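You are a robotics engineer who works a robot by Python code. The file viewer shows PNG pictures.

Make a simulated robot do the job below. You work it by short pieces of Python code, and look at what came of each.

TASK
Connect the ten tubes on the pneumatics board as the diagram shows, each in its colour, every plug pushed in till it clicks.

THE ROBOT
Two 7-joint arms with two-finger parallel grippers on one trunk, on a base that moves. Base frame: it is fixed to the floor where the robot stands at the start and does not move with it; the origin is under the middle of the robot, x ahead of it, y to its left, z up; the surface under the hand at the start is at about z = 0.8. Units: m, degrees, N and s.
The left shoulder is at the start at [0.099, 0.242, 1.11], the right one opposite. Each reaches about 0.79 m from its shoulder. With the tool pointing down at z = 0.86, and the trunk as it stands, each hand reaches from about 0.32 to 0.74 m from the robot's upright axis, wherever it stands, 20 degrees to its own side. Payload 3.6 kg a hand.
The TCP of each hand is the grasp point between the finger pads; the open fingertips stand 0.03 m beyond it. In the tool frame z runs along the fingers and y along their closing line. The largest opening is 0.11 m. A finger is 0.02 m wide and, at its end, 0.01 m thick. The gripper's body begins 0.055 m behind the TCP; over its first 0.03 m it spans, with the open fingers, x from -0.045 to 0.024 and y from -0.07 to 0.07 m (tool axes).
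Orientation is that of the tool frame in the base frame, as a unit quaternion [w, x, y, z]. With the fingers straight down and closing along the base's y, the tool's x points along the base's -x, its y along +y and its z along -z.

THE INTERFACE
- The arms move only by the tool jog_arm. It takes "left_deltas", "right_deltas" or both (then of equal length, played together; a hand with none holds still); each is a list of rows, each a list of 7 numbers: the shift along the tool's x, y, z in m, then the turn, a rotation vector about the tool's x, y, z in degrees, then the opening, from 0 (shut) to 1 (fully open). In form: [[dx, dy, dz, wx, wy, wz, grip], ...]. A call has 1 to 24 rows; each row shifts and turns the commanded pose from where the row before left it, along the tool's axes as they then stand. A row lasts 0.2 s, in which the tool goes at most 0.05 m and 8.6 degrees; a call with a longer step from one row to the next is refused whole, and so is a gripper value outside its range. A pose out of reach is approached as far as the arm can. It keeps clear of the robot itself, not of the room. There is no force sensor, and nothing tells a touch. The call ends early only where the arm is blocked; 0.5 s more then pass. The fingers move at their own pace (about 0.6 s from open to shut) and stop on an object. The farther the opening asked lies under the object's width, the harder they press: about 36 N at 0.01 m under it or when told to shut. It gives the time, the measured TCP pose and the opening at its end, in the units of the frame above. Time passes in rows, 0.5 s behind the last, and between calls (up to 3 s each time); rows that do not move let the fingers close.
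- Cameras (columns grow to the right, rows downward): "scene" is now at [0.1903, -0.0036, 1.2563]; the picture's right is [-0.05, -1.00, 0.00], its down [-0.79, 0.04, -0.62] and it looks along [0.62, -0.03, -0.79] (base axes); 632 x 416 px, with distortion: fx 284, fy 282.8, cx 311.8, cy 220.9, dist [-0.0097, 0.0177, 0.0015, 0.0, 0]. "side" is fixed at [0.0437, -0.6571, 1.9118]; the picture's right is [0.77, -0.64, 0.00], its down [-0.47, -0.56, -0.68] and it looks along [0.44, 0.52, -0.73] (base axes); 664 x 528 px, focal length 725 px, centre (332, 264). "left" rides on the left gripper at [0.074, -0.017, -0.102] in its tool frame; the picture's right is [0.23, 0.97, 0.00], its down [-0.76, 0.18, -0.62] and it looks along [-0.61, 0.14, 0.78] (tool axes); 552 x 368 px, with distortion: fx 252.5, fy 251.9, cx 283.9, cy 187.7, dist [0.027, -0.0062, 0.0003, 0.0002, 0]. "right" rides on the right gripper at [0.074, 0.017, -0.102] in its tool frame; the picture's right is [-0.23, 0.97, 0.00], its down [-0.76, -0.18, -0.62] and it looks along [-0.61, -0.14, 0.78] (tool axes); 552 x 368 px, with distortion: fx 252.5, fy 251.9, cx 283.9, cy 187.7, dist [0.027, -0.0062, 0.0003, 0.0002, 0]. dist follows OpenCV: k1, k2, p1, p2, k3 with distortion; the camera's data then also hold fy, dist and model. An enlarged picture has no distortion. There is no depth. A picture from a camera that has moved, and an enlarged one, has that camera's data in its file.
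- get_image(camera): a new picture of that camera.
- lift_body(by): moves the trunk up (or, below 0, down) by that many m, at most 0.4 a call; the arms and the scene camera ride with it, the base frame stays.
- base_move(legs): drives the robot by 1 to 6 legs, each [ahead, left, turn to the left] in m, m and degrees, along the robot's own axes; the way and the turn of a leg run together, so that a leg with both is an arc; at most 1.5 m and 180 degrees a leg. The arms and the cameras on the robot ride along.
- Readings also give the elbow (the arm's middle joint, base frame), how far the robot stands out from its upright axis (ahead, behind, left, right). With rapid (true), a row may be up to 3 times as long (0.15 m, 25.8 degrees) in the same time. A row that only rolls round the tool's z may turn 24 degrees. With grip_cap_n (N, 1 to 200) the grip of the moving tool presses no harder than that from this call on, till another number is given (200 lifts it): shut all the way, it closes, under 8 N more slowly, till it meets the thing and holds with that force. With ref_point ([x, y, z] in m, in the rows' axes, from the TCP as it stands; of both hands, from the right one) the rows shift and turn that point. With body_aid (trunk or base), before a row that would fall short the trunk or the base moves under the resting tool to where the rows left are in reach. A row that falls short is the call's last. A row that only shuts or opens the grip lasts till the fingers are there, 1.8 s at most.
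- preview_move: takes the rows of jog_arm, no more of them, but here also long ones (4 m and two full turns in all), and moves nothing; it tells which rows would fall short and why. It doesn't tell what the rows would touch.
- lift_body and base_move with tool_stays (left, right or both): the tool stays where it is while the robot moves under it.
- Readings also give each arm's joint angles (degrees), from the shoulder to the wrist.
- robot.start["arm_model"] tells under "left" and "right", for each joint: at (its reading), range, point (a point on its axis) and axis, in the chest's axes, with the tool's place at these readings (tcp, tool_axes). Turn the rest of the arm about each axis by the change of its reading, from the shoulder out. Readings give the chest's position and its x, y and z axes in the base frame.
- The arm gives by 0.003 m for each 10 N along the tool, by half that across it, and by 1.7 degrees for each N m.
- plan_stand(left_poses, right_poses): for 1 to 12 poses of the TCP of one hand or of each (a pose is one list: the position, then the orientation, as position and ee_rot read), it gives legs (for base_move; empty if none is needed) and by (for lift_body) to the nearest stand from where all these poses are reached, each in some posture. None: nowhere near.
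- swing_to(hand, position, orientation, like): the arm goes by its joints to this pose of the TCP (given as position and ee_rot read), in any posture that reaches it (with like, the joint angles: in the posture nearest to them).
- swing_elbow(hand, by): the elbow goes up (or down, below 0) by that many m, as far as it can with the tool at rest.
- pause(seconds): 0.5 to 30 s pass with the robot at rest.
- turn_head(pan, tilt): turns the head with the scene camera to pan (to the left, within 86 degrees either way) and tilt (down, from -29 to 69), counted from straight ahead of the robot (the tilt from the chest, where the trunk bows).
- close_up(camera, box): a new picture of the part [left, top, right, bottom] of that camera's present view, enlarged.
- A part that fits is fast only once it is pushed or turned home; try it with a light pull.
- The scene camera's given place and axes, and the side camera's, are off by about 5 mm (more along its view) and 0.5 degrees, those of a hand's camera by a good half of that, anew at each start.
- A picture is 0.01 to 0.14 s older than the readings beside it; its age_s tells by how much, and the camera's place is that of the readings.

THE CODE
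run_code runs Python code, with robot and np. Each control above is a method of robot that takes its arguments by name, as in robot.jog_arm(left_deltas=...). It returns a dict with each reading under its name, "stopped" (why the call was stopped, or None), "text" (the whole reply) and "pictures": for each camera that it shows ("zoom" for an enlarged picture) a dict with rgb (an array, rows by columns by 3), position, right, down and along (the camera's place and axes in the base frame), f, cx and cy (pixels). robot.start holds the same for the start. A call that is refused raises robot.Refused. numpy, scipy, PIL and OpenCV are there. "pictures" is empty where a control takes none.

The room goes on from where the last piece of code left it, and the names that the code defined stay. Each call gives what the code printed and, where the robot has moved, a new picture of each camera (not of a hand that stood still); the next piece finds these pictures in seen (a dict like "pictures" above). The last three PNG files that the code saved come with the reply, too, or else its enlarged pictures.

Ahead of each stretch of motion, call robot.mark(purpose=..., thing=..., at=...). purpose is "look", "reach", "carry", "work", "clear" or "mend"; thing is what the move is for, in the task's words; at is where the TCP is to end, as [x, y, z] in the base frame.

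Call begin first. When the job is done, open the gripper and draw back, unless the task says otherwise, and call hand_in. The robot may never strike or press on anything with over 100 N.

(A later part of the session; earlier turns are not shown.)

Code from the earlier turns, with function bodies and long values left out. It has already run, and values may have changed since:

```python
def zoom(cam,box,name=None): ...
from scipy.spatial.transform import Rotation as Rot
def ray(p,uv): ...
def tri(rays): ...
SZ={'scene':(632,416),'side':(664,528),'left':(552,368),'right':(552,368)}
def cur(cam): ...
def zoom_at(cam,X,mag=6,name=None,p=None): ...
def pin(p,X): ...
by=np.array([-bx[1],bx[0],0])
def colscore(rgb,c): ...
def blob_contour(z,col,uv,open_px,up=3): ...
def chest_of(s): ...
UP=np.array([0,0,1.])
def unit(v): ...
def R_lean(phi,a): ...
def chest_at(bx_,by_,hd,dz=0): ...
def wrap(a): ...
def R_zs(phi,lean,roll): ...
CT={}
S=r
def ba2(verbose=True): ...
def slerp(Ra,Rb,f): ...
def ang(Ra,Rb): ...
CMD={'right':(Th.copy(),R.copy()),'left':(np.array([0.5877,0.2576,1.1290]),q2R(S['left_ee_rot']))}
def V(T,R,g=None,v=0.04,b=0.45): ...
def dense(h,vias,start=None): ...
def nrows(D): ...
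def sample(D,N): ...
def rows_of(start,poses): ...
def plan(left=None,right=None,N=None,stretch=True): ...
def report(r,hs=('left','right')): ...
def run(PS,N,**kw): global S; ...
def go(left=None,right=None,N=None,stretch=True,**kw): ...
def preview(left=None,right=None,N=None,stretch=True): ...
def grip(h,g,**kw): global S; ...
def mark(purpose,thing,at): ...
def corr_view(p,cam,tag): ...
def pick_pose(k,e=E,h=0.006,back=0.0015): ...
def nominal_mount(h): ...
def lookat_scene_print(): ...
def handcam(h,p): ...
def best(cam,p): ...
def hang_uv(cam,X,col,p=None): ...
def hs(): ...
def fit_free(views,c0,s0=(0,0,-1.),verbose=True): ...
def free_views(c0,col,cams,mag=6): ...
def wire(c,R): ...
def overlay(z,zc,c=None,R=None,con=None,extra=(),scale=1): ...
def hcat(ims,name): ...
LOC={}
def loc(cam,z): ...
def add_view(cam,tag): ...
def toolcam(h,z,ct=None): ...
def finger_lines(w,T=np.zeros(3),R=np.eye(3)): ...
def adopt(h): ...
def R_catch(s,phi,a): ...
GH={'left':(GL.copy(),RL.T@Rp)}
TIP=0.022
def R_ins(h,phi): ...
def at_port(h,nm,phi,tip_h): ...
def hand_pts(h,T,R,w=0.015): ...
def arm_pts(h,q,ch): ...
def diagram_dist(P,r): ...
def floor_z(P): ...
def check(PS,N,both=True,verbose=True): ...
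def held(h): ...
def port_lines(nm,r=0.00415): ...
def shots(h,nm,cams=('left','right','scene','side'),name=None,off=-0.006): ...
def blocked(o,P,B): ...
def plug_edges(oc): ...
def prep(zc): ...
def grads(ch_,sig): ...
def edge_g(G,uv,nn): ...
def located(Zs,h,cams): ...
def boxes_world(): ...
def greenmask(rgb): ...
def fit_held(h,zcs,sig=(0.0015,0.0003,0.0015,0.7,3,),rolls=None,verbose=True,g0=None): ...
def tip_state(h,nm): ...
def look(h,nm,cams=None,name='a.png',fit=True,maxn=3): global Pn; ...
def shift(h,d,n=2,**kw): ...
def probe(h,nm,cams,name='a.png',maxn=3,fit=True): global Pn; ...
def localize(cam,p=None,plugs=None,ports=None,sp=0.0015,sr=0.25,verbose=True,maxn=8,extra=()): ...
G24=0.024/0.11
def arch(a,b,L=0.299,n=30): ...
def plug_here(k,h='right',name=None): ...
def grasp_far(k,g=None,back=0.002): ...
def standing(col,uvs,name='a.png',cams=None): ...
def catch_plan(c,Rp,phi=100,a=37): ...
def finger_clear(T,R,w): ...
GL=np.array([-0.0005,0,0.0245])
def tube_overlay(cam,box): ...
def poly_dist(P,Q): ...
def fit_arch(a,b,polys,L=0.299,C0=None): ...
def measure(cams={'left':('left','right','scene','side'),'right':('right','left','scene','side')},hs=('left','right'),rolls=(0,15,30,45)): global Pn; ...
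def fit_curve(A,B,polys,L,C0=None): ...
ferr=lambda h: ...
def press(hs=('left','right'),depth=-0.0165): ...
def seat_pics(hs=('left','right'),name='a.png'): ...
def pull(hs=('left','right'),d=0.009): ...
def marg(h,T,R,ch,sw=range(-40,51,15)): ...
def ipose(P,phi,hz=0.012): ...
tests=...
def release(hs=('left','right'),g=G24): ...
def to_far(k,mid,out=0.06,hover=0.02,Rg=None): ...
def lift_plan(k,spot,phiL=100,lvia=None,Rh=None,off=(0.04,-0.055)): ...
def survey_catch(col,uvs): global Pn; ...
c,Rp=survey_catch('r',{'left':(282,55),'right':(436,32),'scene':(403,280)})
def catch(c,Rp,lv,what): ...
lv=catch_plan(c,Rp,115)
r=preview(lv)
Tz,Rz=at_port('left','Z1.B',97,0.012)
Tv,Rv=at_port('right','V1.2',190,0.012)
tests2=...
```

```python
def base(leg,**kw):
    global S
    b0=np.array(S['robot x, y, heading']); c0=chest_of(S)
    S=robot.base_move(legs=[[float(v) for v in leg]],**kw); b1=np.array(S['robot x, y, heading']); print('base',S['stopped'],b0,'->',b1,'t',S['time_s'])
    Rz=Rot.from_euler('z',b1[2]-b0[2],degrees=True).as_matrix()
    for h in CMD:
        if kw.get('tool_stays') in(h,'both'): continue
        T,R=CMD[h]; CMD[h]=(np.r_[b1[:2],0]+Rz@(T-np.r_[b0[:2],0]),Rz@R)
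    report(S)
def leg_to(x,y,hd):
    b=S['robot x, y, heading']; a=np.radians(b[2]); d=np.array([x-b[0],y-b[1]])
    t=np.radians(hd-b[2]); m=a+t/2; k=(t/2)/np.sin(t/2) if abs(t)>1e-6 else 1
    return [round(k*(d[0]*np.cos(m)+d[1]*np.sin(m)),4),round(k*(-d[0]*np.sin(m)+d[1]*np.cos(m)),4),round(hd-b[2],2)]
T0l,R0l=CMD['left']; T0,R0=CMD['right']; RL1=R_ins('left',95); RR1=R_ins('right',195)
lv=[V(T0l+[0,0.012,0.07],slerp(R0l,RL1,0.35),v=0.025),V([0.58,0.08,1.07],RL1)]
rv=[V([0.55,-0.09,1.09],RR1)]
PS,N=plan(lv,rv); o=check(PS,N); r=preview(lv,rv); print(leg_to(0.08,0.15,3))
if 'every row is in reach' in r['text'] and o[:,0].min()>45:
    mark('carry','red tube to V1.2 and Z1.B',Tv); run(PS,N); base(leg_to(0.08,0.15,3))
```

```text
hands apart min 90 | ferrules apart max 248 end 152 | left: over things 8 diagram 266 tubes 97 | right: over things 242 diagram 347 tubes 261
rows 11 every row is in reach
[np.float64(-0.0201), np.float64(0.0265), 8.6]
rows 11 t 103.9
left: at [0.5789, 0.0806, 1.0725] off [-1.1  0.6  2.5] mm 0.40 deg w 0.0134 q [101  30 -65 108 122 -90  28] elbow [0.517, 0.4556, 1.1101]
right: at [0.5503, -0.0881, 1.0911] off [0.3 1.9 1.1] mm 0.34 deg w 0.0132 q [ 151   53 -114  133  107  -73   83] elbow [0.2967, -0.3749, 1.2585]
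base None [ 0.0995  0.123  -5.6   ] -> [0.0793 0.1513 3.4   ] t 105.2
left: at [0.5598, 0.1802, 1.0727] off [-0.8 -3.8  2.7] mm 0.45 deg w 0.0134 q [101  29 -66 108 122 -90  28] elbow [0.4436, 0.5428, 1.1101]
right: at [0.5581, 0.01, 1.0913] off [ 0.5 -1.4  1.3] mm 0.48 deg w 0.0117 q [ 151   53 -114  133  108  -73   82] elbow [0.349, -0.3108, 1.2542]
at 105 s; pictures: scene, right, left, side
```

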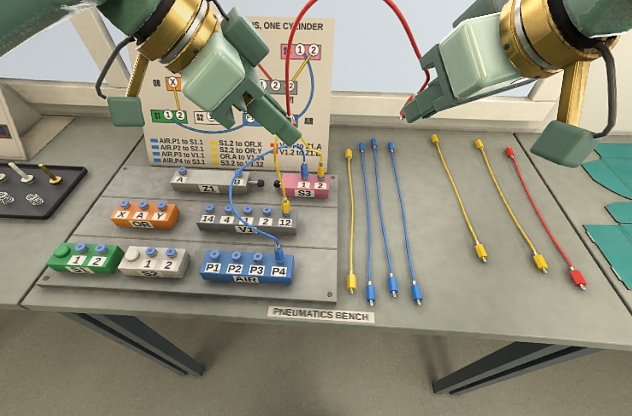

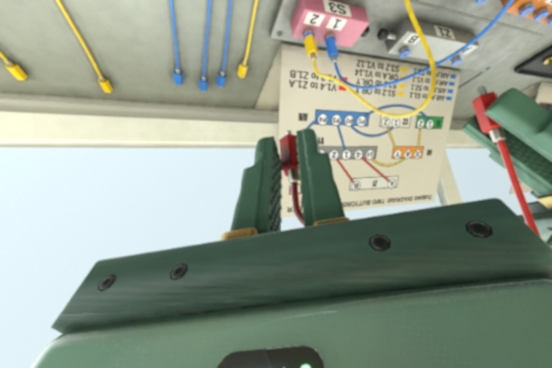

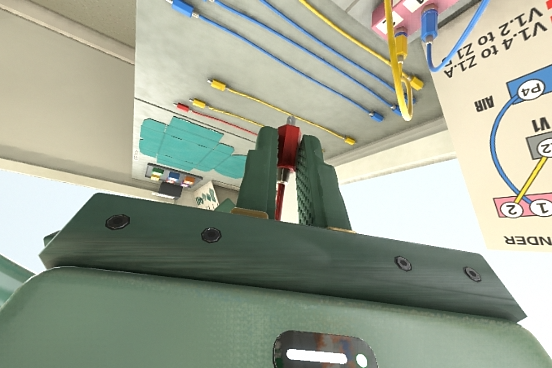

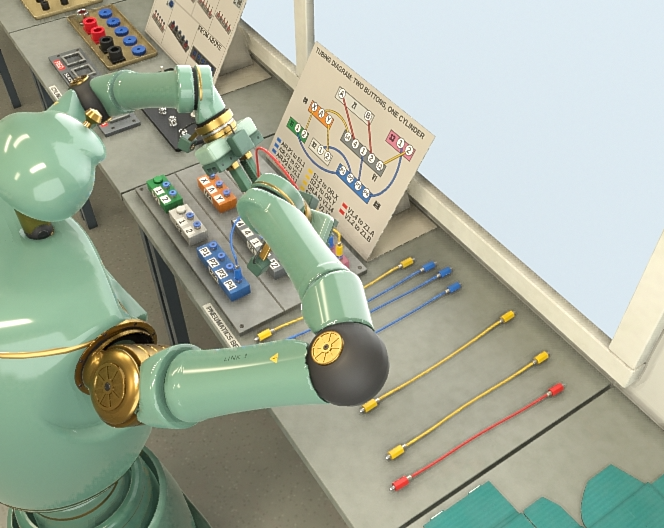

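```python
TGT={'left':'Z1.B','right':'V1.2'}; PHI={'left':97,'right':190}
measure()
```

```text
left seen [(0, 'F'), (6, 'N'), (3, 'F')] dropped [] rms 0.17 
   true-cmd mm [-0.  -2.6  1.9] deg [-0.13 -0.31 -0.31]
right seen [(0, 'F'), (3, 'F'), (1, 'F'), 'Z1.B', 'OR.Y', 'OR.A', 'Z1.A'] dropped [] rms 0.36 
   true-cmd mm [-0.4 -2.8 -0.3] deg [ 0.28  0.14 -0.29]
left seat [-0.19  0.01 26.32] alpha 38.0 yaw 0.3 roll 62 shift s,y,n [0.44 0.01 0.83] scores [206, 206, 168, 207] [117, 152, 49, 8] view offs [ 0.   -0.   -0.28  0.17  0.04 -0.17 -0.06  0.09]
    left Z1.B tip - port mm [-160.5 -120.   179.1] axis [-0.002  0.017 -1.   ]
right seat [-5.33  0.34 28.04] alpha 33.3 yaw -0.5 roll 30 shift s,y,n [-0.54  0.34  0.72] scores [28, 25, 36, 35] [45, 1, 22, 0] view offs [ 0.   -0.   -0.08 -0.03 -0.06 -0.2   0.    0.  ]
    right V1.2 tip - port mm [ -38.4 -203.2  199.2] axis [ 0.084  0.035 -0.996]
at 105 s; pictures: a.png, b.png
```

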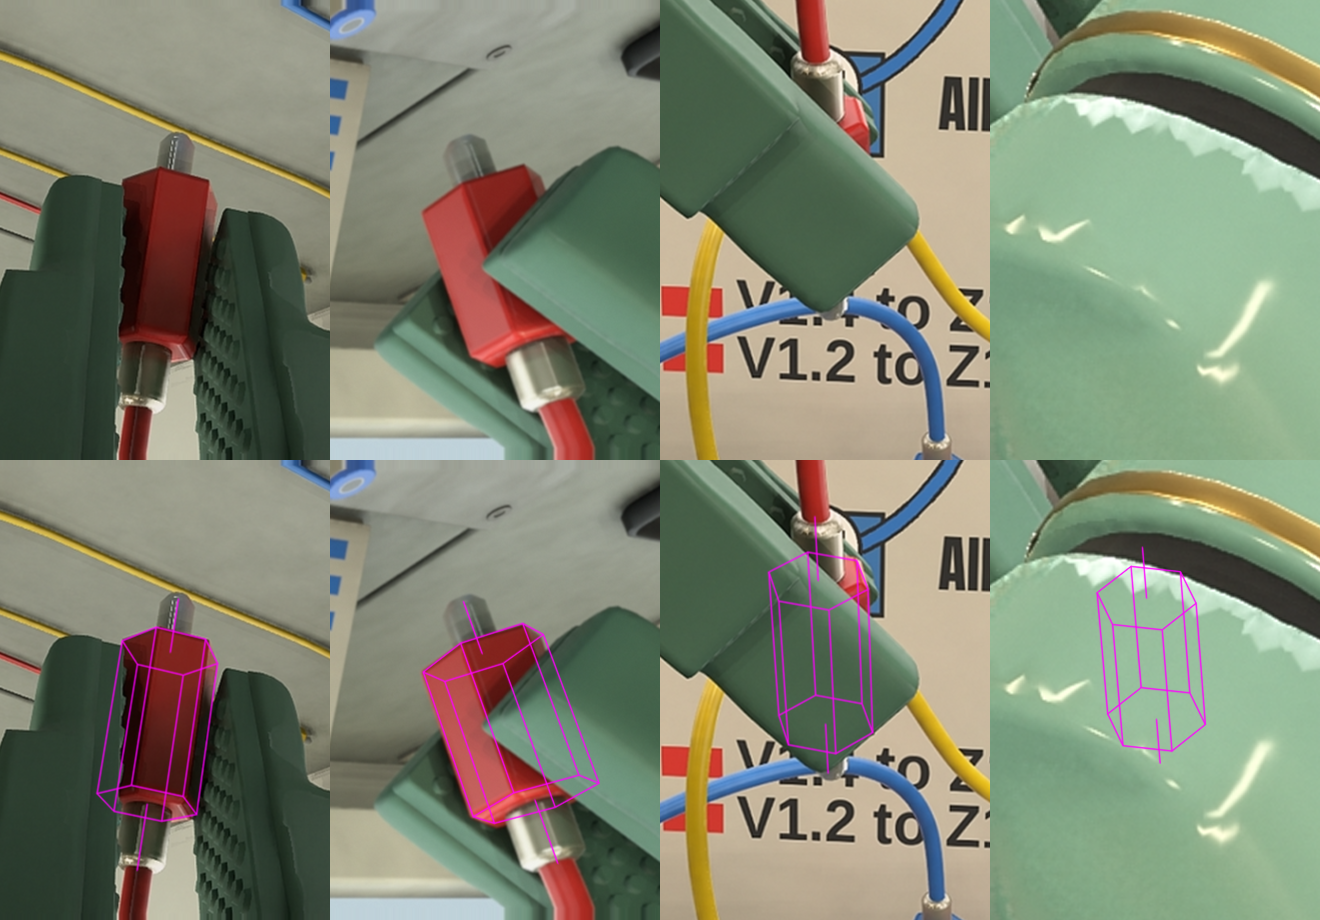

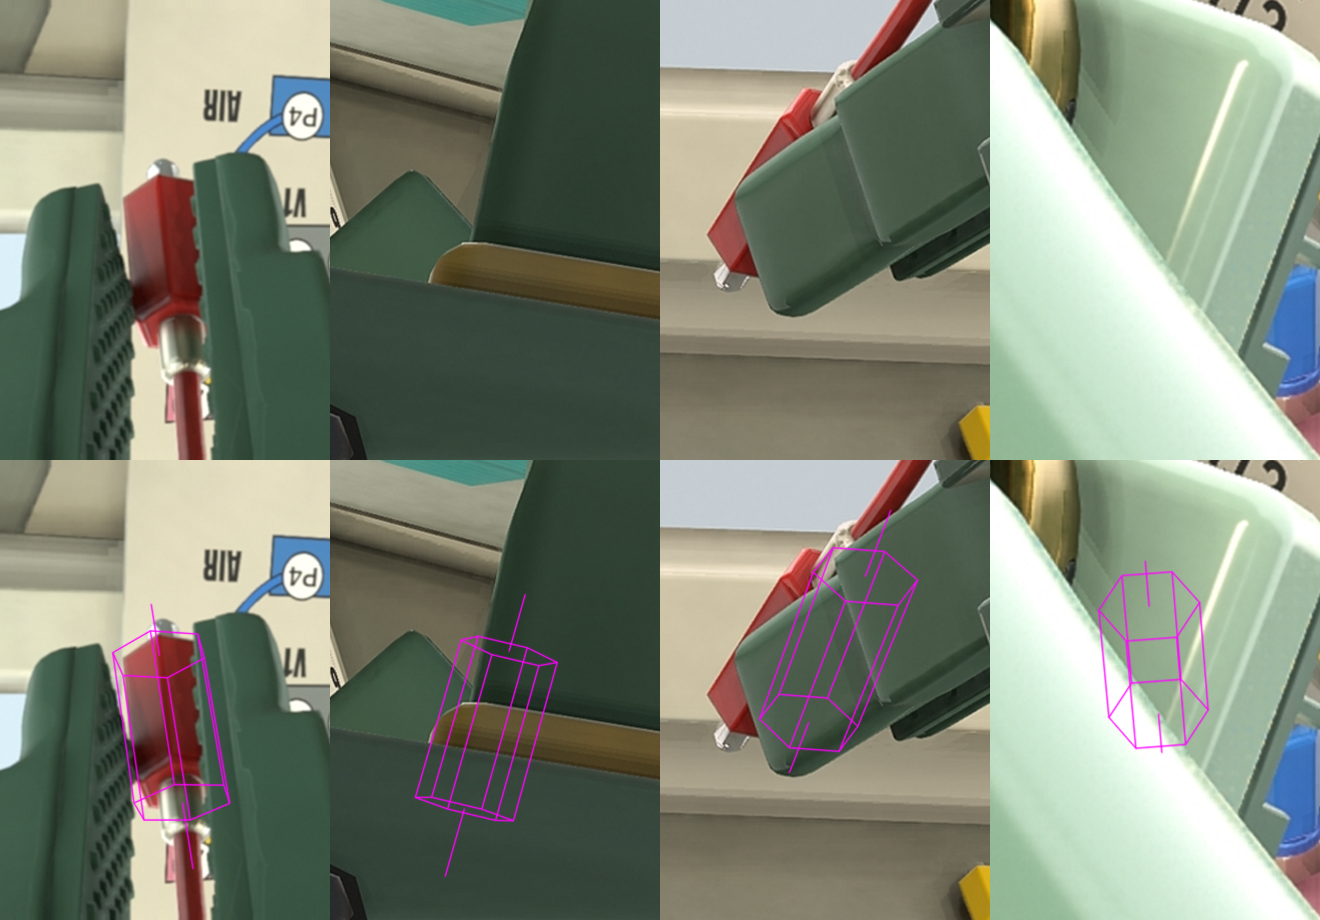

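```python
def seat_from(c,al,roll):
    a=np.radians(al); Rb=np.array([[np.sin(a),0,np.cos(a)],[0,1,0],[-np.cos(a),0,np.sin(a)]]).T
    return np.array(c,float),Rb@Rot.from_euler('x',roll,degrees=True).as_matrix()
Zs=shots('right','V1.2',cams=('right','scene'))
def crop_ray(h,cam,z,xy,off=-0.006):
    X=held(h)[0]+UP*off; zc=loc(cam,z); d=(X-zc['position'])@zc['along']; u=pin(zc,X)[0]; sc=230/(0.034*z['f']/d)
    return ray(zc,u+(np.array(xy)-[164.5,229.5])/sc)
tip,e1=tri([crop_ray('right','right',Zs['right'],(163,163)),crop_ray('right','scene',Zs['scene'],(68,287))])
fe,e2=tri([crop_ray('right','right',Zs['right'],(186,374)),crop_ray('right','scene',Zs['scene'],(190,70))])
T,R=CMD['right']; tip_t=R.T@(tip-T); fe_t=R.T@(fe-T); s_=unit(tip_t-fe_t); print(tip_t,fe_t,e1,e2,np.linalg.norm(tip-fe),np.degrees(np.arctan2(s_[0],s_[2])))
g0=seat_from((tip_t+fe_t)/2,np.degrees(np.arctan2(s_[0],s_[2])),30)
GH['right']=fit_held('right',located(Zs,'right',['right','scene']),sig=(0.003,0.001,0.003,3,6),g0=g0,rolls=[15,30,45])
Zs=shots('right','V1.2',cams=('right','scene'),name='a.png',off=0)
```

```text
[-0.0025  0.0003  0.0566] [-0.0188 -0.0005  0.0193] [3.308416495138741e-05, 3.3084164951572845e-05] [0.00030451529428053076, 0.0003045152942806844] 0.04075274640045962 23.65441471684504
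right seat [-10.     0.18  36.98] alpha 18.1 yaw -0.4 roll 28 shift s,y,n [-0.63  0.18 -1.01] scores [89, 102, 101] [79, 60] view offs [-0.   -0.   -0.09 -0.04]
at 105 s; pictures: a.png
```

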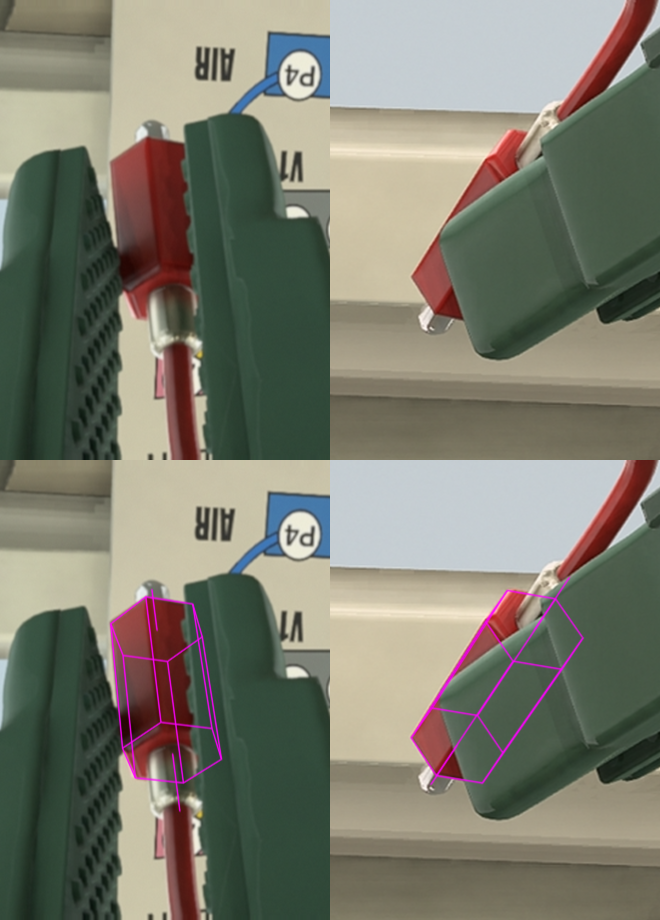

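```python
ch=chest_of(S)
spot=np.array([0.565,-0.105,0.7985])
for ph in(100,115,130):
    for ln in(12,20,28):
        R=R_lean(ph,ln); cL=spot+np.array([0.01,0.095,0.022+0.232]); print(ph,ln,marg('left',cL-R@GH['left'][0],R,ch),end=' | ')
print()
for ph in(205,220,235,250):
    for ln in(30,40,50):
        R=R_lean(ph,ln); print(ph,ln,marg('right',spot+UP*0.022-R@GL,R,ch),end=' | ')
z=zoom('scene',[250,0,480,150],'a.png')
```

```text
100 12 5 | 100 20 12 | 100 28 18 | 115 12 5 | 115 20 12 | 115 28 18 | 130 12 5 | 130 20 11 | 130 28 16 | 
205 30 12 | 205 40 9 | 205 50 8 | 220 30 17 | 220 40 15 | 220 50 15 | 235 30 22 | 235 40 22 | 235 50 24 | 250 30 28 | 250 40 30 | 250 50 33 |
at 105 s; pictures: a.png
```

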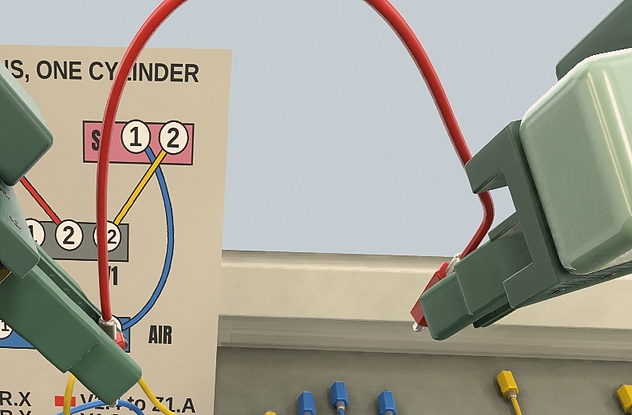

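```python
from scipy.optimize import minimize
def rod2d(X,Z,tilt,kink,W=0.08,w=0.06,lam=0.044,L=0.299,n=15,free=False,th0=None):
    """clamp: plug centre at (X,Z), tube leaves tilt deg from up toward -X; other plug's tip at the origin"""
    l=L/n; k=lam**2*(W+w*0.25)/l; My=0.055*(W+w*0.25); t0=np.radians(tilt)
    def geo(th):
        d=np.c_[-np.sin(th),np.cos(th)]; P=np.array([X,Z])+0.022*np.array([-np.sin(t0),np.cos(t0)])+np.vstack([[0,0],np.cumsum(d[:-1]*l,0)])
        return P,P[-1]+d[-1]*0.022,P[-1]+d[-1]*0.044
    def En(th):
        P,c,tip=geo(th); dk=np.diff(np.r_[t0,th]); dk[-2]-=np.radians(kink); kk=np.full(n+1,k); kk[0]=kk[-1]=2*k
        e=0.5*kk*dk**2; y=My/kk; e=np.where((np.abs(dk)>y)&(np.arange(n+1)>0)&(np.arange(n+1)<n),My*np.abs(dk)-0.5*My*y,e)
        return (e.sum()+W*c[1]+w*l*((P[1:,1]+P[:-1,1])/2).sum())*1e3
    th=np.r_[np.minimum(t0+np.arange(1,n+1)*0.45,2.8),2.9] if th0 is None else th0
    s=minimize(En,th,method='SLSQP',constraints=[] if free else [dict(type='eq',fun=lambda th:geo(th)[2]*100)],options=dict(maxiter=300,ftol=1e-10))
    P,c,tip=geo(s.x); F=np.zeros(2)
    if not free:
        g=np.array([(En(s.x+e*1e-6)-En(s.x-e*1e-6))/2e-3 for e in np.eye(n+1)]); J=np.array([(geo(s.x+e*1e-6)[2]-geo(s.x-e*1e-6)[2])/2e-6 for e in np.eye(n+1)])
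        F=np.linalg.lstsq(J,g,rcond=None)[0]/W
    return np.degrees(s.x[-1])-180,F,c,np.degrees(np.diff(np.r_[t0,s.x]))
print('fresh hang',[np.round(v,3) for v in rod2d(0,0,33,0,free=True)])
print('kinked hang',[np.round(v,3) for v in rod2d(0,0,20,55,free=True)][:3])
for X in(0.08,0.11,0.14,0.17):
    for Z in(0.25,0.235,0.22,0.205):
        t,F,c_,dk=rod2d(X,Z,20,55); print(f'X {X} Z {Z}: tilt {t:5.0f} Fx {F[0]:5.2f} Fz {F[1]:5.2f}',end=' | ')
    print()
```

```text
fresh hang [np.float64(-0.268), array([0., 0.]), array([-0.084, -0.252]), array([21.103, 63.687, 21.918, 14.317,  9.234,  5.934,  3.814,  2.455,  1.583,  1.023,  0.662,  0.428,  0.274,  0.172,  0.102,  0.026])]
kinked hang [np.float64(25.06), array([0., 0.]), array([-0.075, -0.24 ])]
X 0.08 Z 0.25: tilt    27 Fx -0.02 Fz  0.19 | X 0.08 Z 0.235: tilt    35 Fx  0.01 Fz  0.39 | X 0.08 Z 0.22: tilt    42 Fx  0.02 Fz  0.50 | X 0.08 Z 0.205: tilt    48 Fx  0.03 Fz  0.58 | 
X 0.11 Z 0.25: tilt    15 Fx -0.14 Fz  0.06 | X 0.11 Z 0.235: tilt    24 Fx -0.07 Fz  0.34 | X 0.11 Z 0.22: tilt    31 Fx -0.04 Fz  0.47 | X 0.11 Z 0.205: tilt    37 Fx -0.02 Fz  0.55 | 
X 0.14 Z 0.25: tilt     1 Fx -0.38 Fz -0.33 | X 0.14 Z 0.235: tilt    11 Fx -0.19 Fz  0.21 | X 0.14 Z 0.22: tilt    18 Fx -0.12 Fz  0.41 | X 0.14 Z 0.205: tilt    24 Fx -0.09 Fz  0.52 | 
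X 0.17 Z 0.25: tilt   -17 Fx -1.40 Fz -2.08 | X 0.17 Z 0.235: tilt    -6 Fx -0.47 Fz -0.20 | X 0.17 Z 0.22: tilt     3 Fx -0.26 Fz  0.26 | X 0.17 Z 0.205: tilt    10 Fx -0.17 Fz  0.44 |
at 105 s; pictures: none, as the robot has not moved
```

```python
def tiltR(az,deg):
    """turn that leans the top toward azimuth az"""
    a=np.radians(az); return Rot.from_rotvec(np.array([-np.sin(a),np.cos(a),0])*np.radians(deg)).as_matrix()
spot=np.array([0.555,-0.112,0.7985])
Rr=tiltR(260,14)@R_ins('right',192); Tr=spot+UP*0.0008-Rr@(GH['right'][0]+GH['right'][1][:,0]*TIP)
Rl=tiltR(262,18)@R_ins('left',100); Tl=spot+np.array([0.155*np.cos(np.radians(80)),0.155*np.sin(np.radians(80)),0.21])-Rl@GH['left'][0]
lv=[V(Tl+[0,0.04,0.04],Rl,v=0.02),V(Tl,Rl,v=0.01)]; rv=[V(Tr+UP*0.10,Rr),V(Tr+UP*0.02,Rr,v=0.03),V(Tr,Rr,v=0.01)]
PS,N=plan(lv,rv); o=check(PS,N); print(np.round(o).astype(int)); r=preview(lv,rv); print(Tr,Tl,finger_clear(Tr,Rr,0.03))
```

```text
hands apart min 106 | ferrules apart max 249 end 246 | left: over things 188 diagram 252 tubes 63 | right: over things 4 diagram 304 tubes 181
[[106 151 193 286  63 236 307 181]
 [110 160 192 282  69 210 308 198]
 [118 172 192 277  77 184 310 217]
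 [129 188 191 273  87 158 314 236]
 [134 205 190 269  96 132 318 249]
 [141 221 218 265 104 106 321 261]
 [145 235 217 262 110  79 320 268]
 [143 243 211 260 115  52 313 269]
 [142 248 204 257 117  32 308 266]
 [140 249 198 255 115  17 306 264]
 [135 247 191 253 114   8 305 262]
 [133 246 188 252 114   4 304 262]]
rows 12 every row is in reach
[ 0.5322 -0.129   0.8498] [0.5781 0.0497 1.0329] (np.float64(14.9), np.float64(18.6))
at 105 s; pictures: scene, side
```

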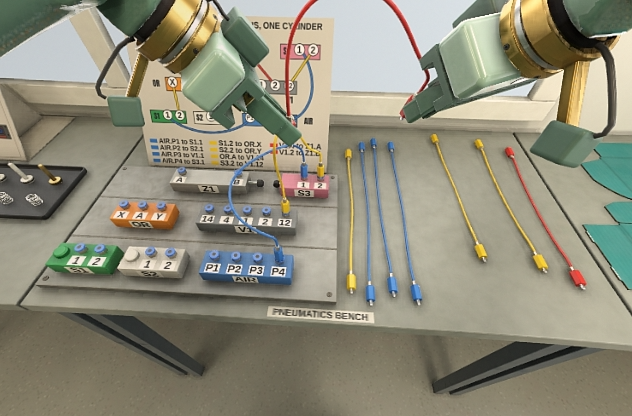

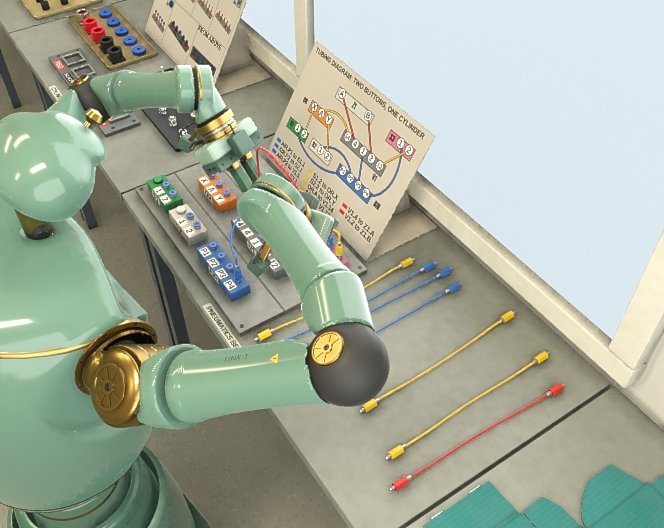

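```python
Tr=Tr+UP*0.0015
rv=[V(Tr+UP*0.10,Rr),V(Tr+UP*0.02,Rr,v=0.03),V(Tr,Rr,v=0.01)]
mark('mend','stand the slipped red plug on the bench to grip it anew',Tr)
go(lv,rv)
for h in('left','right'): localize(h,maxn=4); adopt(h)
c_,R_=held('right'); print('tip',c_+R_[:,0]*TIP)
localize('scene',maxn=1,verbose=False); Pn={c_:cur(c_) for c_ in SZ}; shots('right','V1.2',cams=('right','left','scene'),name='a.png');
```

```text
rows 12 t 108.3
left: at [0.577, 0.0495, 1.0335] off [-1.1 -0.2  0.6] mm 0.26 deg w 0.0134 q [109   0 -78  83 119 -98  30] elbow [0.4762, 0.3833, 1.1436]
right: at [0.5313, -0.129, 0.8527] off [-0.9 -0.   1.4] mm 0.26 deg w 0.0117 q [ 121   82 -128  131   86  -55   63] elbow [0.2808, -0.3868, 1.1117]
left seen [(3, 'N'), (0, 'F'), (1, 'F'), (2, 'F')] dropped [] rms 0.2 
   true-cmd mm [ 0.4 -0.8 -0.6] deg [-0.04 -0.08 -0.08]
right seen [] dropped [] rms 0 
   true-cmd mm [ 0.  0. -0.] deg [0. 0. 0.]
tip [ 0.555  -0.112   0.8008]
at 108 s; pictures: scene, right, left, side, a.png
```

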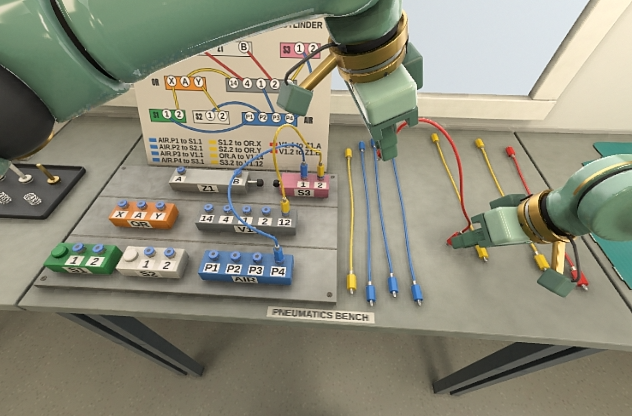

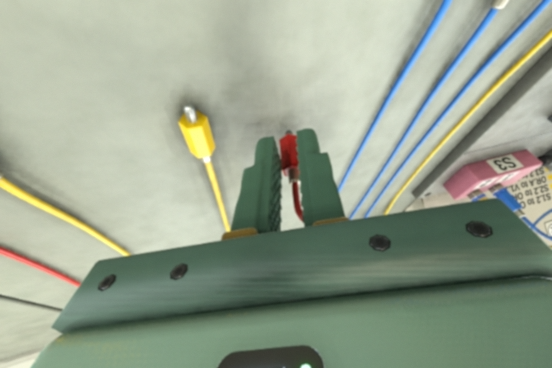

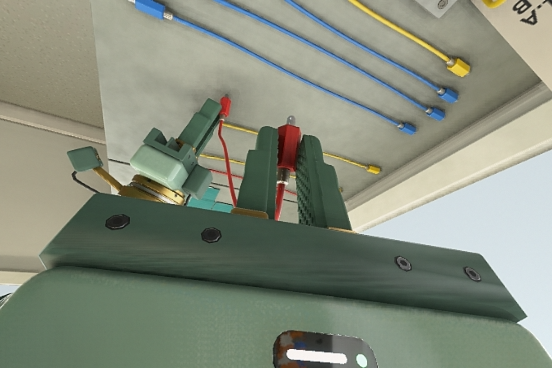

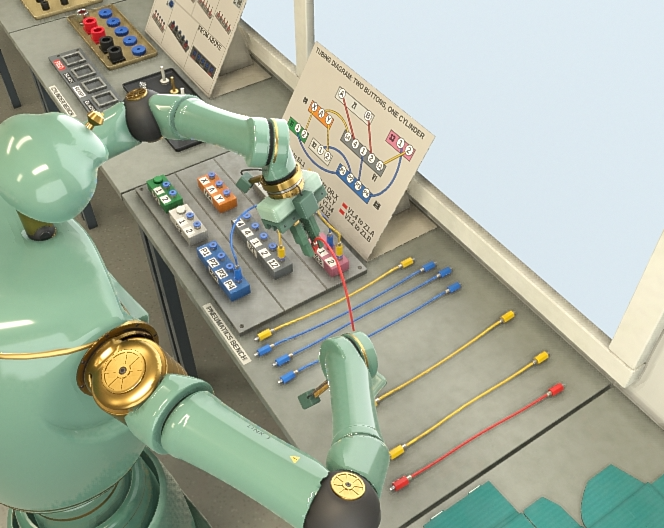

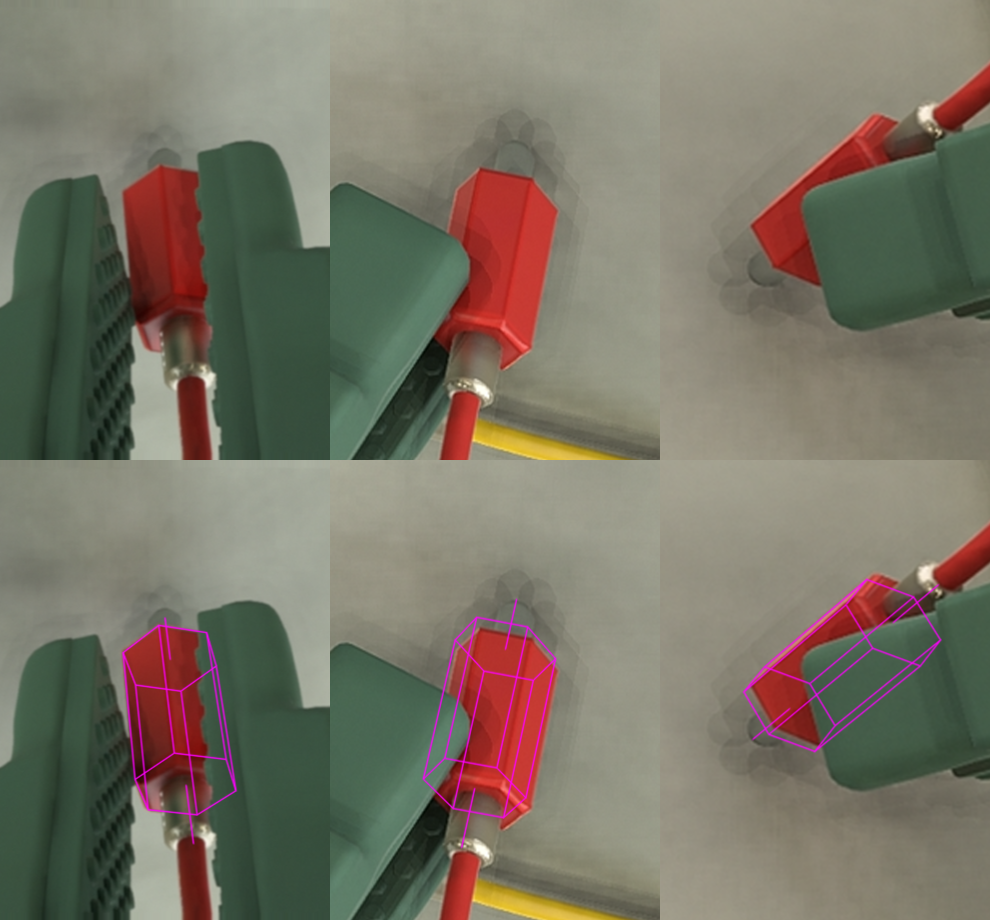

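```python
T0,R0=CMD['right']
run({'right':[(T0-UP*0.003,R0,0.0),(T0-UP*0.003,R0,G24),(T0-UP*0.003,R0,G24)]},3)
T0,R0=CMD['right']; Rc=R_lean(250,44); Tc=spot+[0,-0.005,0.022]-Rc@GL; Th=Tc-Rc[:,2]*0.06+UP*0.015
rv=[V(T0-R0[:,2]*0.025+np.array([-0.018,-0.015,0]),slerp(R0,Rc,0.1),v=0.015),V(Th,Rc,g=0.036/0.11)]
PS,N=plan(right=rv); o=check(PS,N); r=preview(right=rv)
z=zoom('scene',[400,190,520,270],'a.png')
```

```text
rows 3 t 109.1
right: at [0.5337, -0.1287, 0.8493] off [1.5 0.3 1. ] mm 0.26 deg w 0.0239 q [ 121   81 -128  131   85  -55   64] elbow [0.2834, -0.3865, 1.1104]
hands apart min 136 | ferrules apart max 246 end 230 | left: over things 188 diagram 252 tubes 114 | right: over things 5 diagram 309 tubes 269
rows 10 every row is in reach
at 109 s; pictures: scene, right, side, a.png
```

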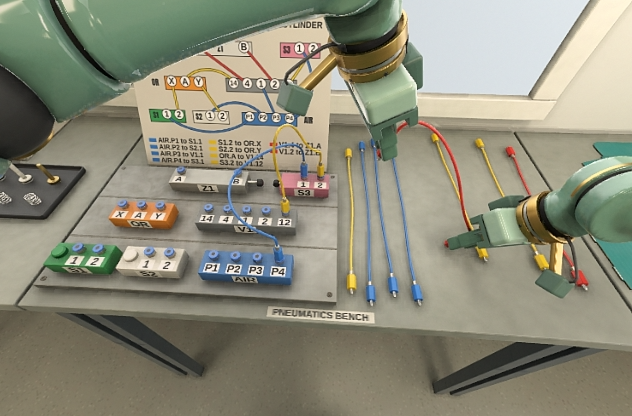

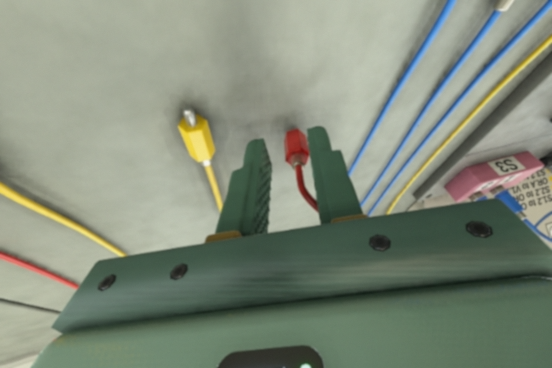

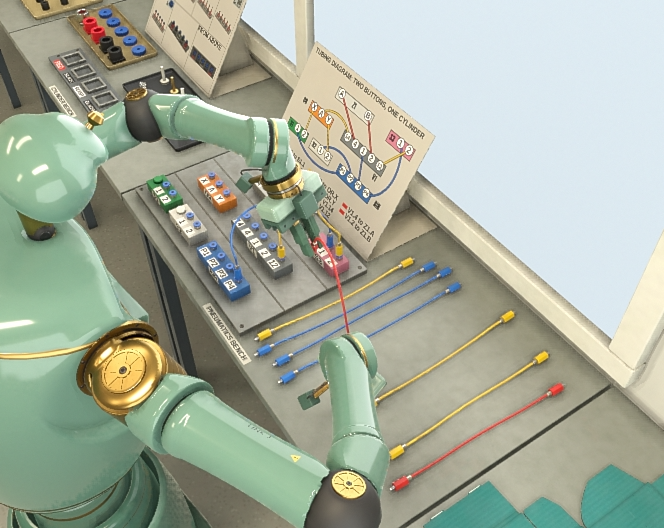

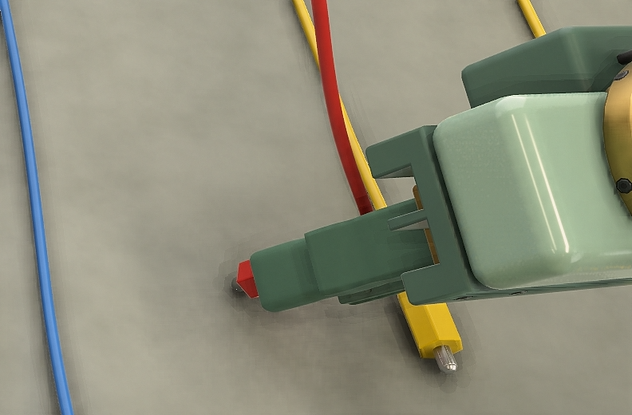

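```python
localize('right',plugs=[(6,'N')],sp=0.002); 
pl=cur('left'); pr=cur('right')
zl=zoom_at('left',spot+UP*0.03,4,p=best('left',pl)); zr=zoom_at('right',spot+UP*0.025,3.5,p=best('right',pr))
hcat([zl['rgb'],zr['rgb']],'a.png')
```

```text
right seen [] dropped [] rms 0 
   true-cmd mm [ 0. -0.  0.] deg [-0. -0. -0.]
at 109 s; pictures: a.png
```

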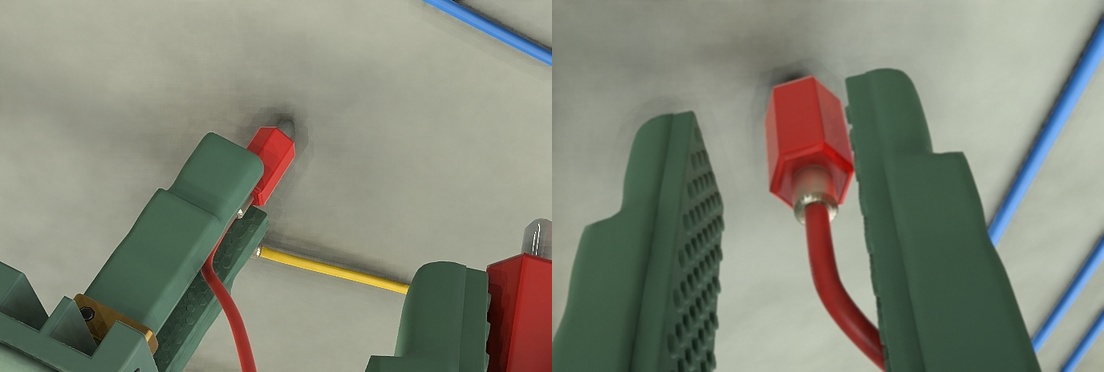

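```python
tip,e1=tri([ray(best('left',zl),(287,124)),ray(best('right',zr),(243,80))]); fe,e2=tri([ray(best('left',zl),(238,214)),ray(best('right',zr),(266,208))])
print(tip,e1,fe,e2,np.linalg.norm(tip-fe))
kn,e3=tri([ray(best('left',zl),(207,268)),ray(best('right',zr),(280,288))]); up2,e4=tri([ray(best('left',zl),(232,315)),ray(best('right',zr),(328,355))]); print(kn,e3,up2,e4)
s_=unit(tip-fe); print('axis',s_,'tilt',np.degrees(np.arccos(-s_[2])),'top toward',np.degrees(np.arctan2(-s_[1],-s_[0]))%360,'tube dir',unit(up2-kn))
zc=best('right',zr); con=blob_contour(zr,'r',pin(zc,(tip+fe)/2)[0],0.009*zr['f']/0.15)
c,Rp=fit_free([(zc,con)],(tip+fe)/2,s_); print(c+Rp[:,0]*TIP)
hcat([overlay(zl,best('left',zl),c,Rp),overlay(zr,zc,c,Rp,con)],'a.png')
```

```text
[ 0.5553 -0.1099  0.7982] [0.0012157424756261978, 0.0012157424756263672] [ 0.544  -0.1198  0.8369] [0.0016779718353364264, 0.0016779718353364427] 0.04149021314326454
[ 0.5367 -0.1258  0.8571] [0.003058187218876842, 0.003058187218876827] [ 0.545  -0.1243  0.87  ] [0.007962829574220575, 0.007962829574220313]
axis [ 0.2716  0.2388 -0.9323] tilt 21.19885466935407 top toward 221.31998683453781 tube dir [0.5413 0.0976 0.8352]
Traceback (most recent call last):
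  File "code96", line 7, in <module>
    c,Rp=fit_free([(zc,con)],(tip+fe)/2,s_); print(c+Rp[:,0]*TIP)
         ~~~~~~~~^^^^^^^^^^^^^^^^^^^^^^^^^^
  File "code40", line 11, in fit_free
    s=least_squares(res,np.zeros(6),x_scale=[.001]*3+[.05]*3,loss='soft_l1',f_scale=2)
  File "code40", line 10, in res
    return np.concatenate([hull_sd(pin(zc,Vv),con) for zc,con in views])
                           ~~~~~~~^^^^^^^^^^^^^^^^
  File "code11", line 59, in hull_sd
    return ((pts[:,None,:]-Hh[None])*N[None]).sum(2).max(1)
             ~~~^^^^^^^^^^
TypeError: 'NoneType' object is not subscriptable
at 109 s; pictures: none, as the robot has not moved
```

```python
sc=colscore(zr['rgb'],'r'); print(zr['f'],sc[120,255],zr['rgb'][120,255],(sc>0.6).sum(),0.009*zr['f']/0.15)
con=blob_contour(zr,'r',np.array([255,140]),45); print(None if con is None else len(con))
c,Rp=fit_free([(zc,con)],(tip+fe)/2,s_); print(c+Rp[:,0]*TIP)
hcat([overlay(zl,best('left',zl),c,Rp),overlay(zr,zc,c,Rp,con)],'a.png')
```

```text
885.2 0.9562841530054645 [163  51  44] 10556 53.112
126
centre [ 0.5558 -0.112   0.812 ] axis [ 0.3339  0.2462 -0.9099] tilt 24.5 inliers 0.91
[ 0.5631 -0.1066  0.792 ]
at 109 s; pictures: a.png
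```

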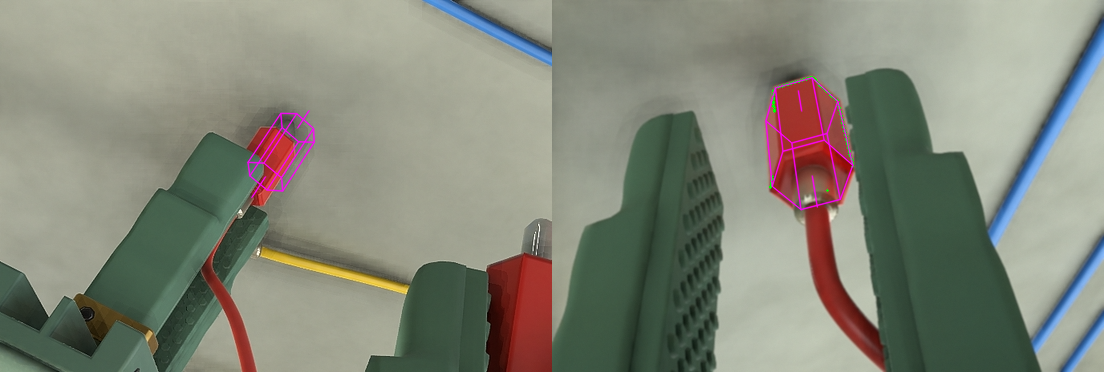

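```python
s_=unit([0.29,0.24,-0.926]); c=np.array([0.5553,-0.110,0.7985])-s_*TIP
Rc=R_catch(s_,232,32); Tc=c-Rc@GL; T0,R0=CMD['right']; print(ang(R0,Rc),Rc[:,2])
rv=[V(Tc-Rc[:,2]*0.010,Rc,g=0.032/0.11)]
PS,N=plan(right=rv); o=check(PS,N); r=preview(right=rv); print([finger_clear(p[0],p[1],p[2]*0.11) for p in PS['right']],finger_clear(Tc,Rc,0.028))
print([np.round(p[1].T@(c-s_*0.04-p[0])*1000) for p in PS['right']])
if 'every row is in reach' in r['text']:
    mark('mend','grip the red plug anew',Tc); run(PS,N)
    pl=cur('left'); pr=cur('right')
    zl=zoom_at('left',c,5,p=best('left',pl)); zr=zoom_at('right',c,3.5,p=best('right',pr)); zs=zoom_at('scene',c,6,p=best('scene',cur('scene')))
    Rp=np.array([s_,Rp[:,1]-s_*(Rp[:,1]@s_),np.cross(s_,Rp[:,1])]).T; Rp/=np.linalg.norm(Rp,axis=0)
    hcat([overlay(z,best(cam,z),c,Rp) for cam,z in(('left',zl),('right',zr),('scene',zs))],'a.png')
```

```text
51.65301852098162 [ 0.5361  0.6024 -0.5914]
hands apart min 136 | ferrules apart max 245 end 242 | left: over things 188 diagram 252 tubes 114 | right: over things 1 diagram 302 tubes 266
rows 8 every row is in reach
[(np.float64(13.6), np.float64(19.7)), (np.float64(13.0), np.float64(18.3)), (np.float64(12.8), np.float64(17.4)), (np.float64(13.0), np.float64(17.0)), (np.float64(13.7), np.float64(17.3)), (np.float64(14.7), np.float64(18.3)), (np.float64(13.4), np.float64(20.3)), (np.float64(12.4), np.float64(21.5))] (np.float64(6.6), np.float64(21.4))
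[array([-9.,  5., -4.]), array([-11.,   5.,  -4.]), array([-13.,   5.,  -4.]), array([-15.,   5.,  -3.]), array([-17.,   4.,  -2.]), array([-19.,   3.,  -1.]), array([-21.,   1.,  -0.]), array([-22.,  -0.,   1.])]
rows 8 t 111.5
right: at [0.5322, -0.1356, 0.8409] off [1.9 0.7 2. ] mm 0.20 deg w 0.0318 q [ 110   92 -131  125  103  -13  -37] elbow [0.222, -0.397, 1.0916]
at 112 s; pictures: scene, right, side, a.png
```

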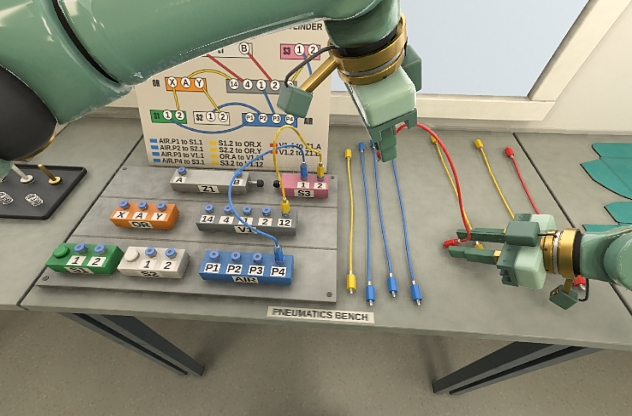

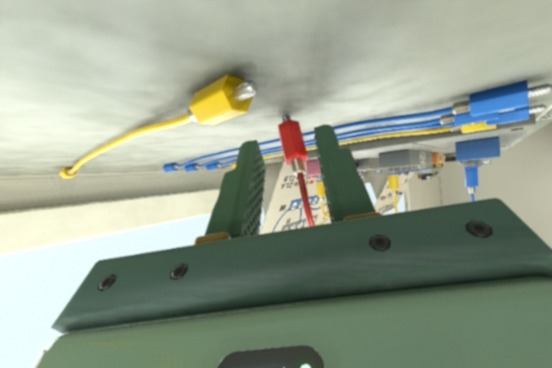

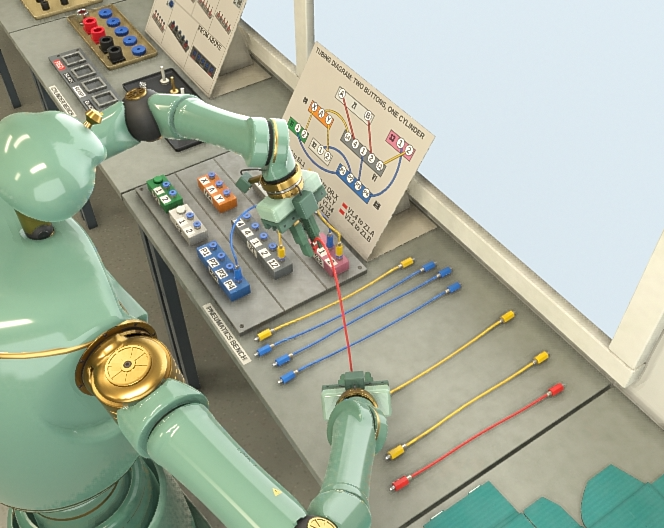

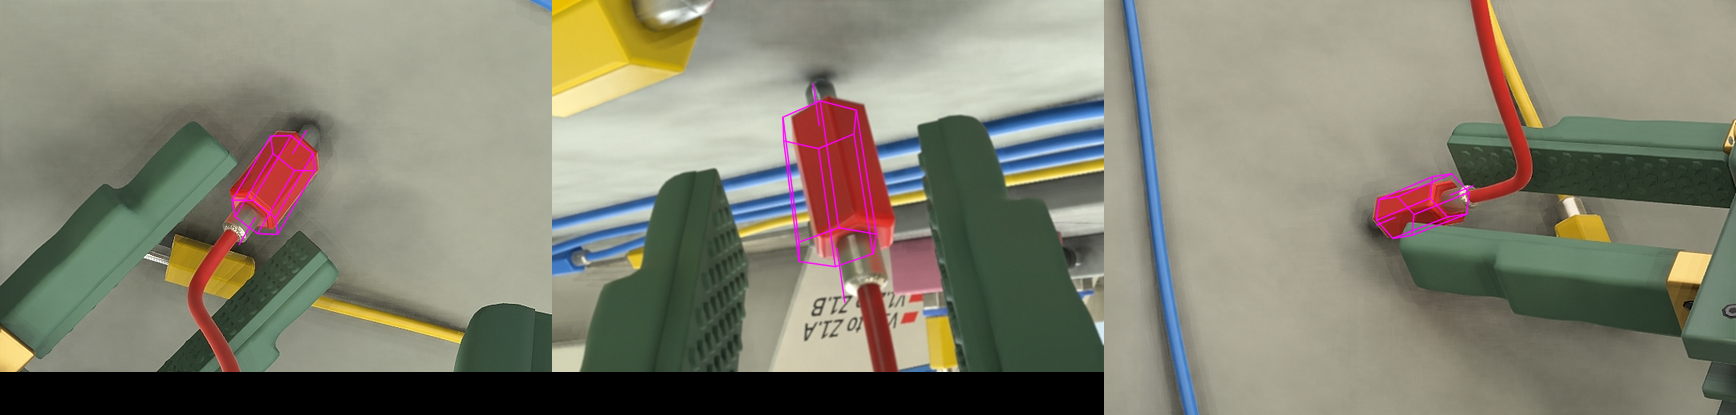

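```python
localize('right',maxn=4,sp=0.002); adopt('right'); localize('scene',maxn=1,verbose=False); localize('left',maxn=3)
T,R=CMD['right']; views=[]
for cam,z in(('left',zl),('right',zr),('scene',zs)):
    zc=loc(cam,z); views.append((zc,blob_contour(z,'r',pin(zc,c)[0],0.007*z['f']/((c-zc['position'])@zc['along']))))
c2,Rp2=fit_free([views[0],views[2]],c,s_); print('tip',c2+Rp2[:,0]*TIP)
c3,Rp3=fit_free(views,c2,Rp2[:,0]); print('tip',c3+Rp3[:,0]*TIP,'in tool',R.T@(c3-T),R.T@Rp3[:,0],R.T@Rp3[:,1])
hcat([overlay(z,v[0],c3,Rp3,v[1]) for z,v in zip((zl,zr,zs),views)],'a.png')
```

```text
right seen [(6, 'N')] dropped [] rms 0.01 
   true-cmd mm [ 1.  -1.4 -0.1] deg [-0.01 -0.   -0.04]
left seen [(3, 'N'), (0, 'F'), (1, 'F')] dropped [] rms 0.16 
   true-cmd mm [-0.4  0.   0.6] deg [-0.02  0.   -0.03]
centre [ 0.5484 -0.1147  0.818 ] axis [ 0.3938  0.2605 -0.8815] tilt 28.2 inliers 0.98
tip [ 0.557  -0.1089  0.7986]
centre [ 0.5484 -0.1145  0.818 ] axis [ 0.3987  0.2523 -0.8817] tilt 28.2 inliers 0.92
tip [ 0.5571 -0.109   0.7986] in tool [-0.0006  0.0026  0.0354] [ 0.4539 -0.0812  0.8873] [-0.4118 -0.9022  0.1281]
at 112 s; pictures: a.png
```

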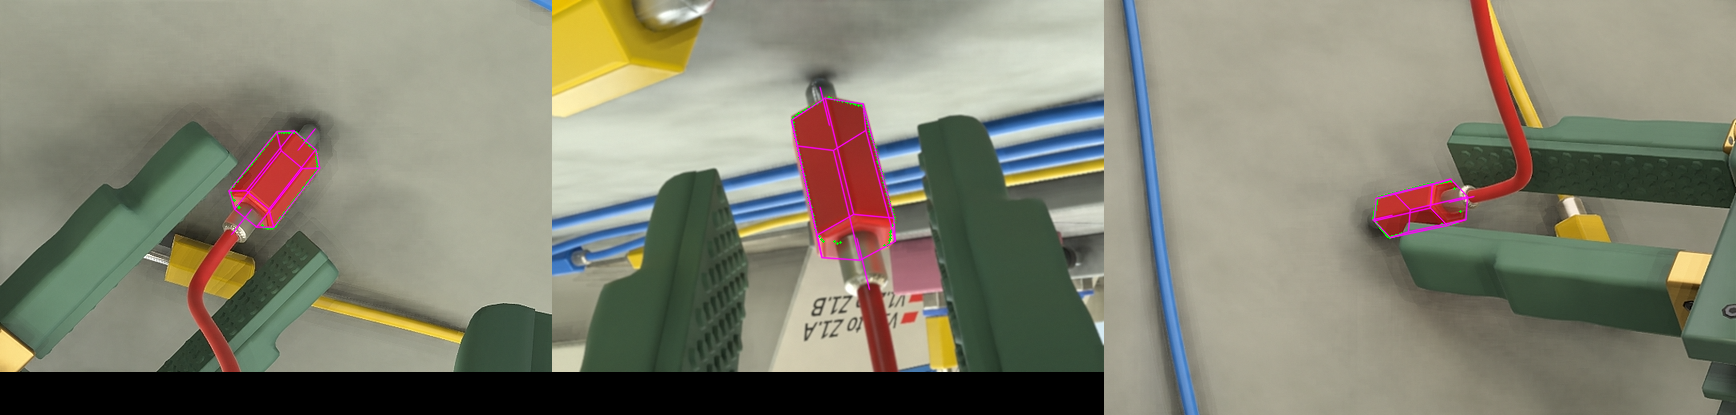

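```python
def cam_low(h,T,R):
    p,Rc_=CT[h]; P=np.array([p+Rc_@[a,b,d] for a in(-.015,.015) for b in(-.015,.015) for d in(0.002,-.03)]); return round(((T+P@R.T)[:,2].min()-0.7985)*1000,1)
Rc=R_catch(Rp3[:,0],230,27.5); Tc=c3-Rc@GL; print(ang(CMD['right'][1],Rc),Rc[:,2],cam_low('right',Tc,Rc),finger_clear(Tc,Rc,0.028),(Rc.T@Rp3[:,1]))
rv=[V(Tc,Rc,g=0.026/0.11,v=0.008)]; r=preview(right=rv)
if 'every row is in reach' in r['text'] and cam_low('right',Tc,Rc)>8:
    go(right=rv); T,R=CMD['right']; GH['right']=(R.T@(c3-T),R.T@Rp3)
    grip('right',0.0)
    Pn={c_:cur(c_) for c_ in SZ}; LOC['right']['d']=np.zeros(6)
    Zs=shots('right','V1.2',cams=('right','left','scene')); GH['right']=fit_held('right',located(Zs,'right',['right','left','scene']),rolls=[15,30,45]); shots('right','V1.2',cams=('right','left','scene'),name='a.png')
```

```text
4.675441576097709 [ 0.5933  0.5612 -0.5771] 14.2 (np.float64(4.1), np.float64(22.2)) [-0.3748 -0.9064  0.1951]
rows 2 every row is in reach
rows 2 t 114.5
right: at [0.5338, -0.1266, 0.832] off [0.1 2.  0.2] mm 0.26 deg w 0.0257 q [ 108   90 -132  127   44   -8   16] elbow [0.2323, -0.3948, 1.0909]
grip None 115.0
right: at [0.5317, -0.1267, 0.8335] off [-2.   1.9  1.7] mm 0.18 deg w 0.0123 q [ 108   90 -132  127   44   -8   15] elbow [0.2288, -0.3947, 1.0916]
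right seat [-1.13  0.11 23.92] alpha 25.7 yaw 0.1 roll 24 shift s,y,n [-0.81  0.11  0.29] scores [214, 213, 160] [72, 129, 99] view offs [-0.01  0.   -0.54 -0.7  -0.58  1.08]
at 115 s; pictures: scene, right, side, a.png
```

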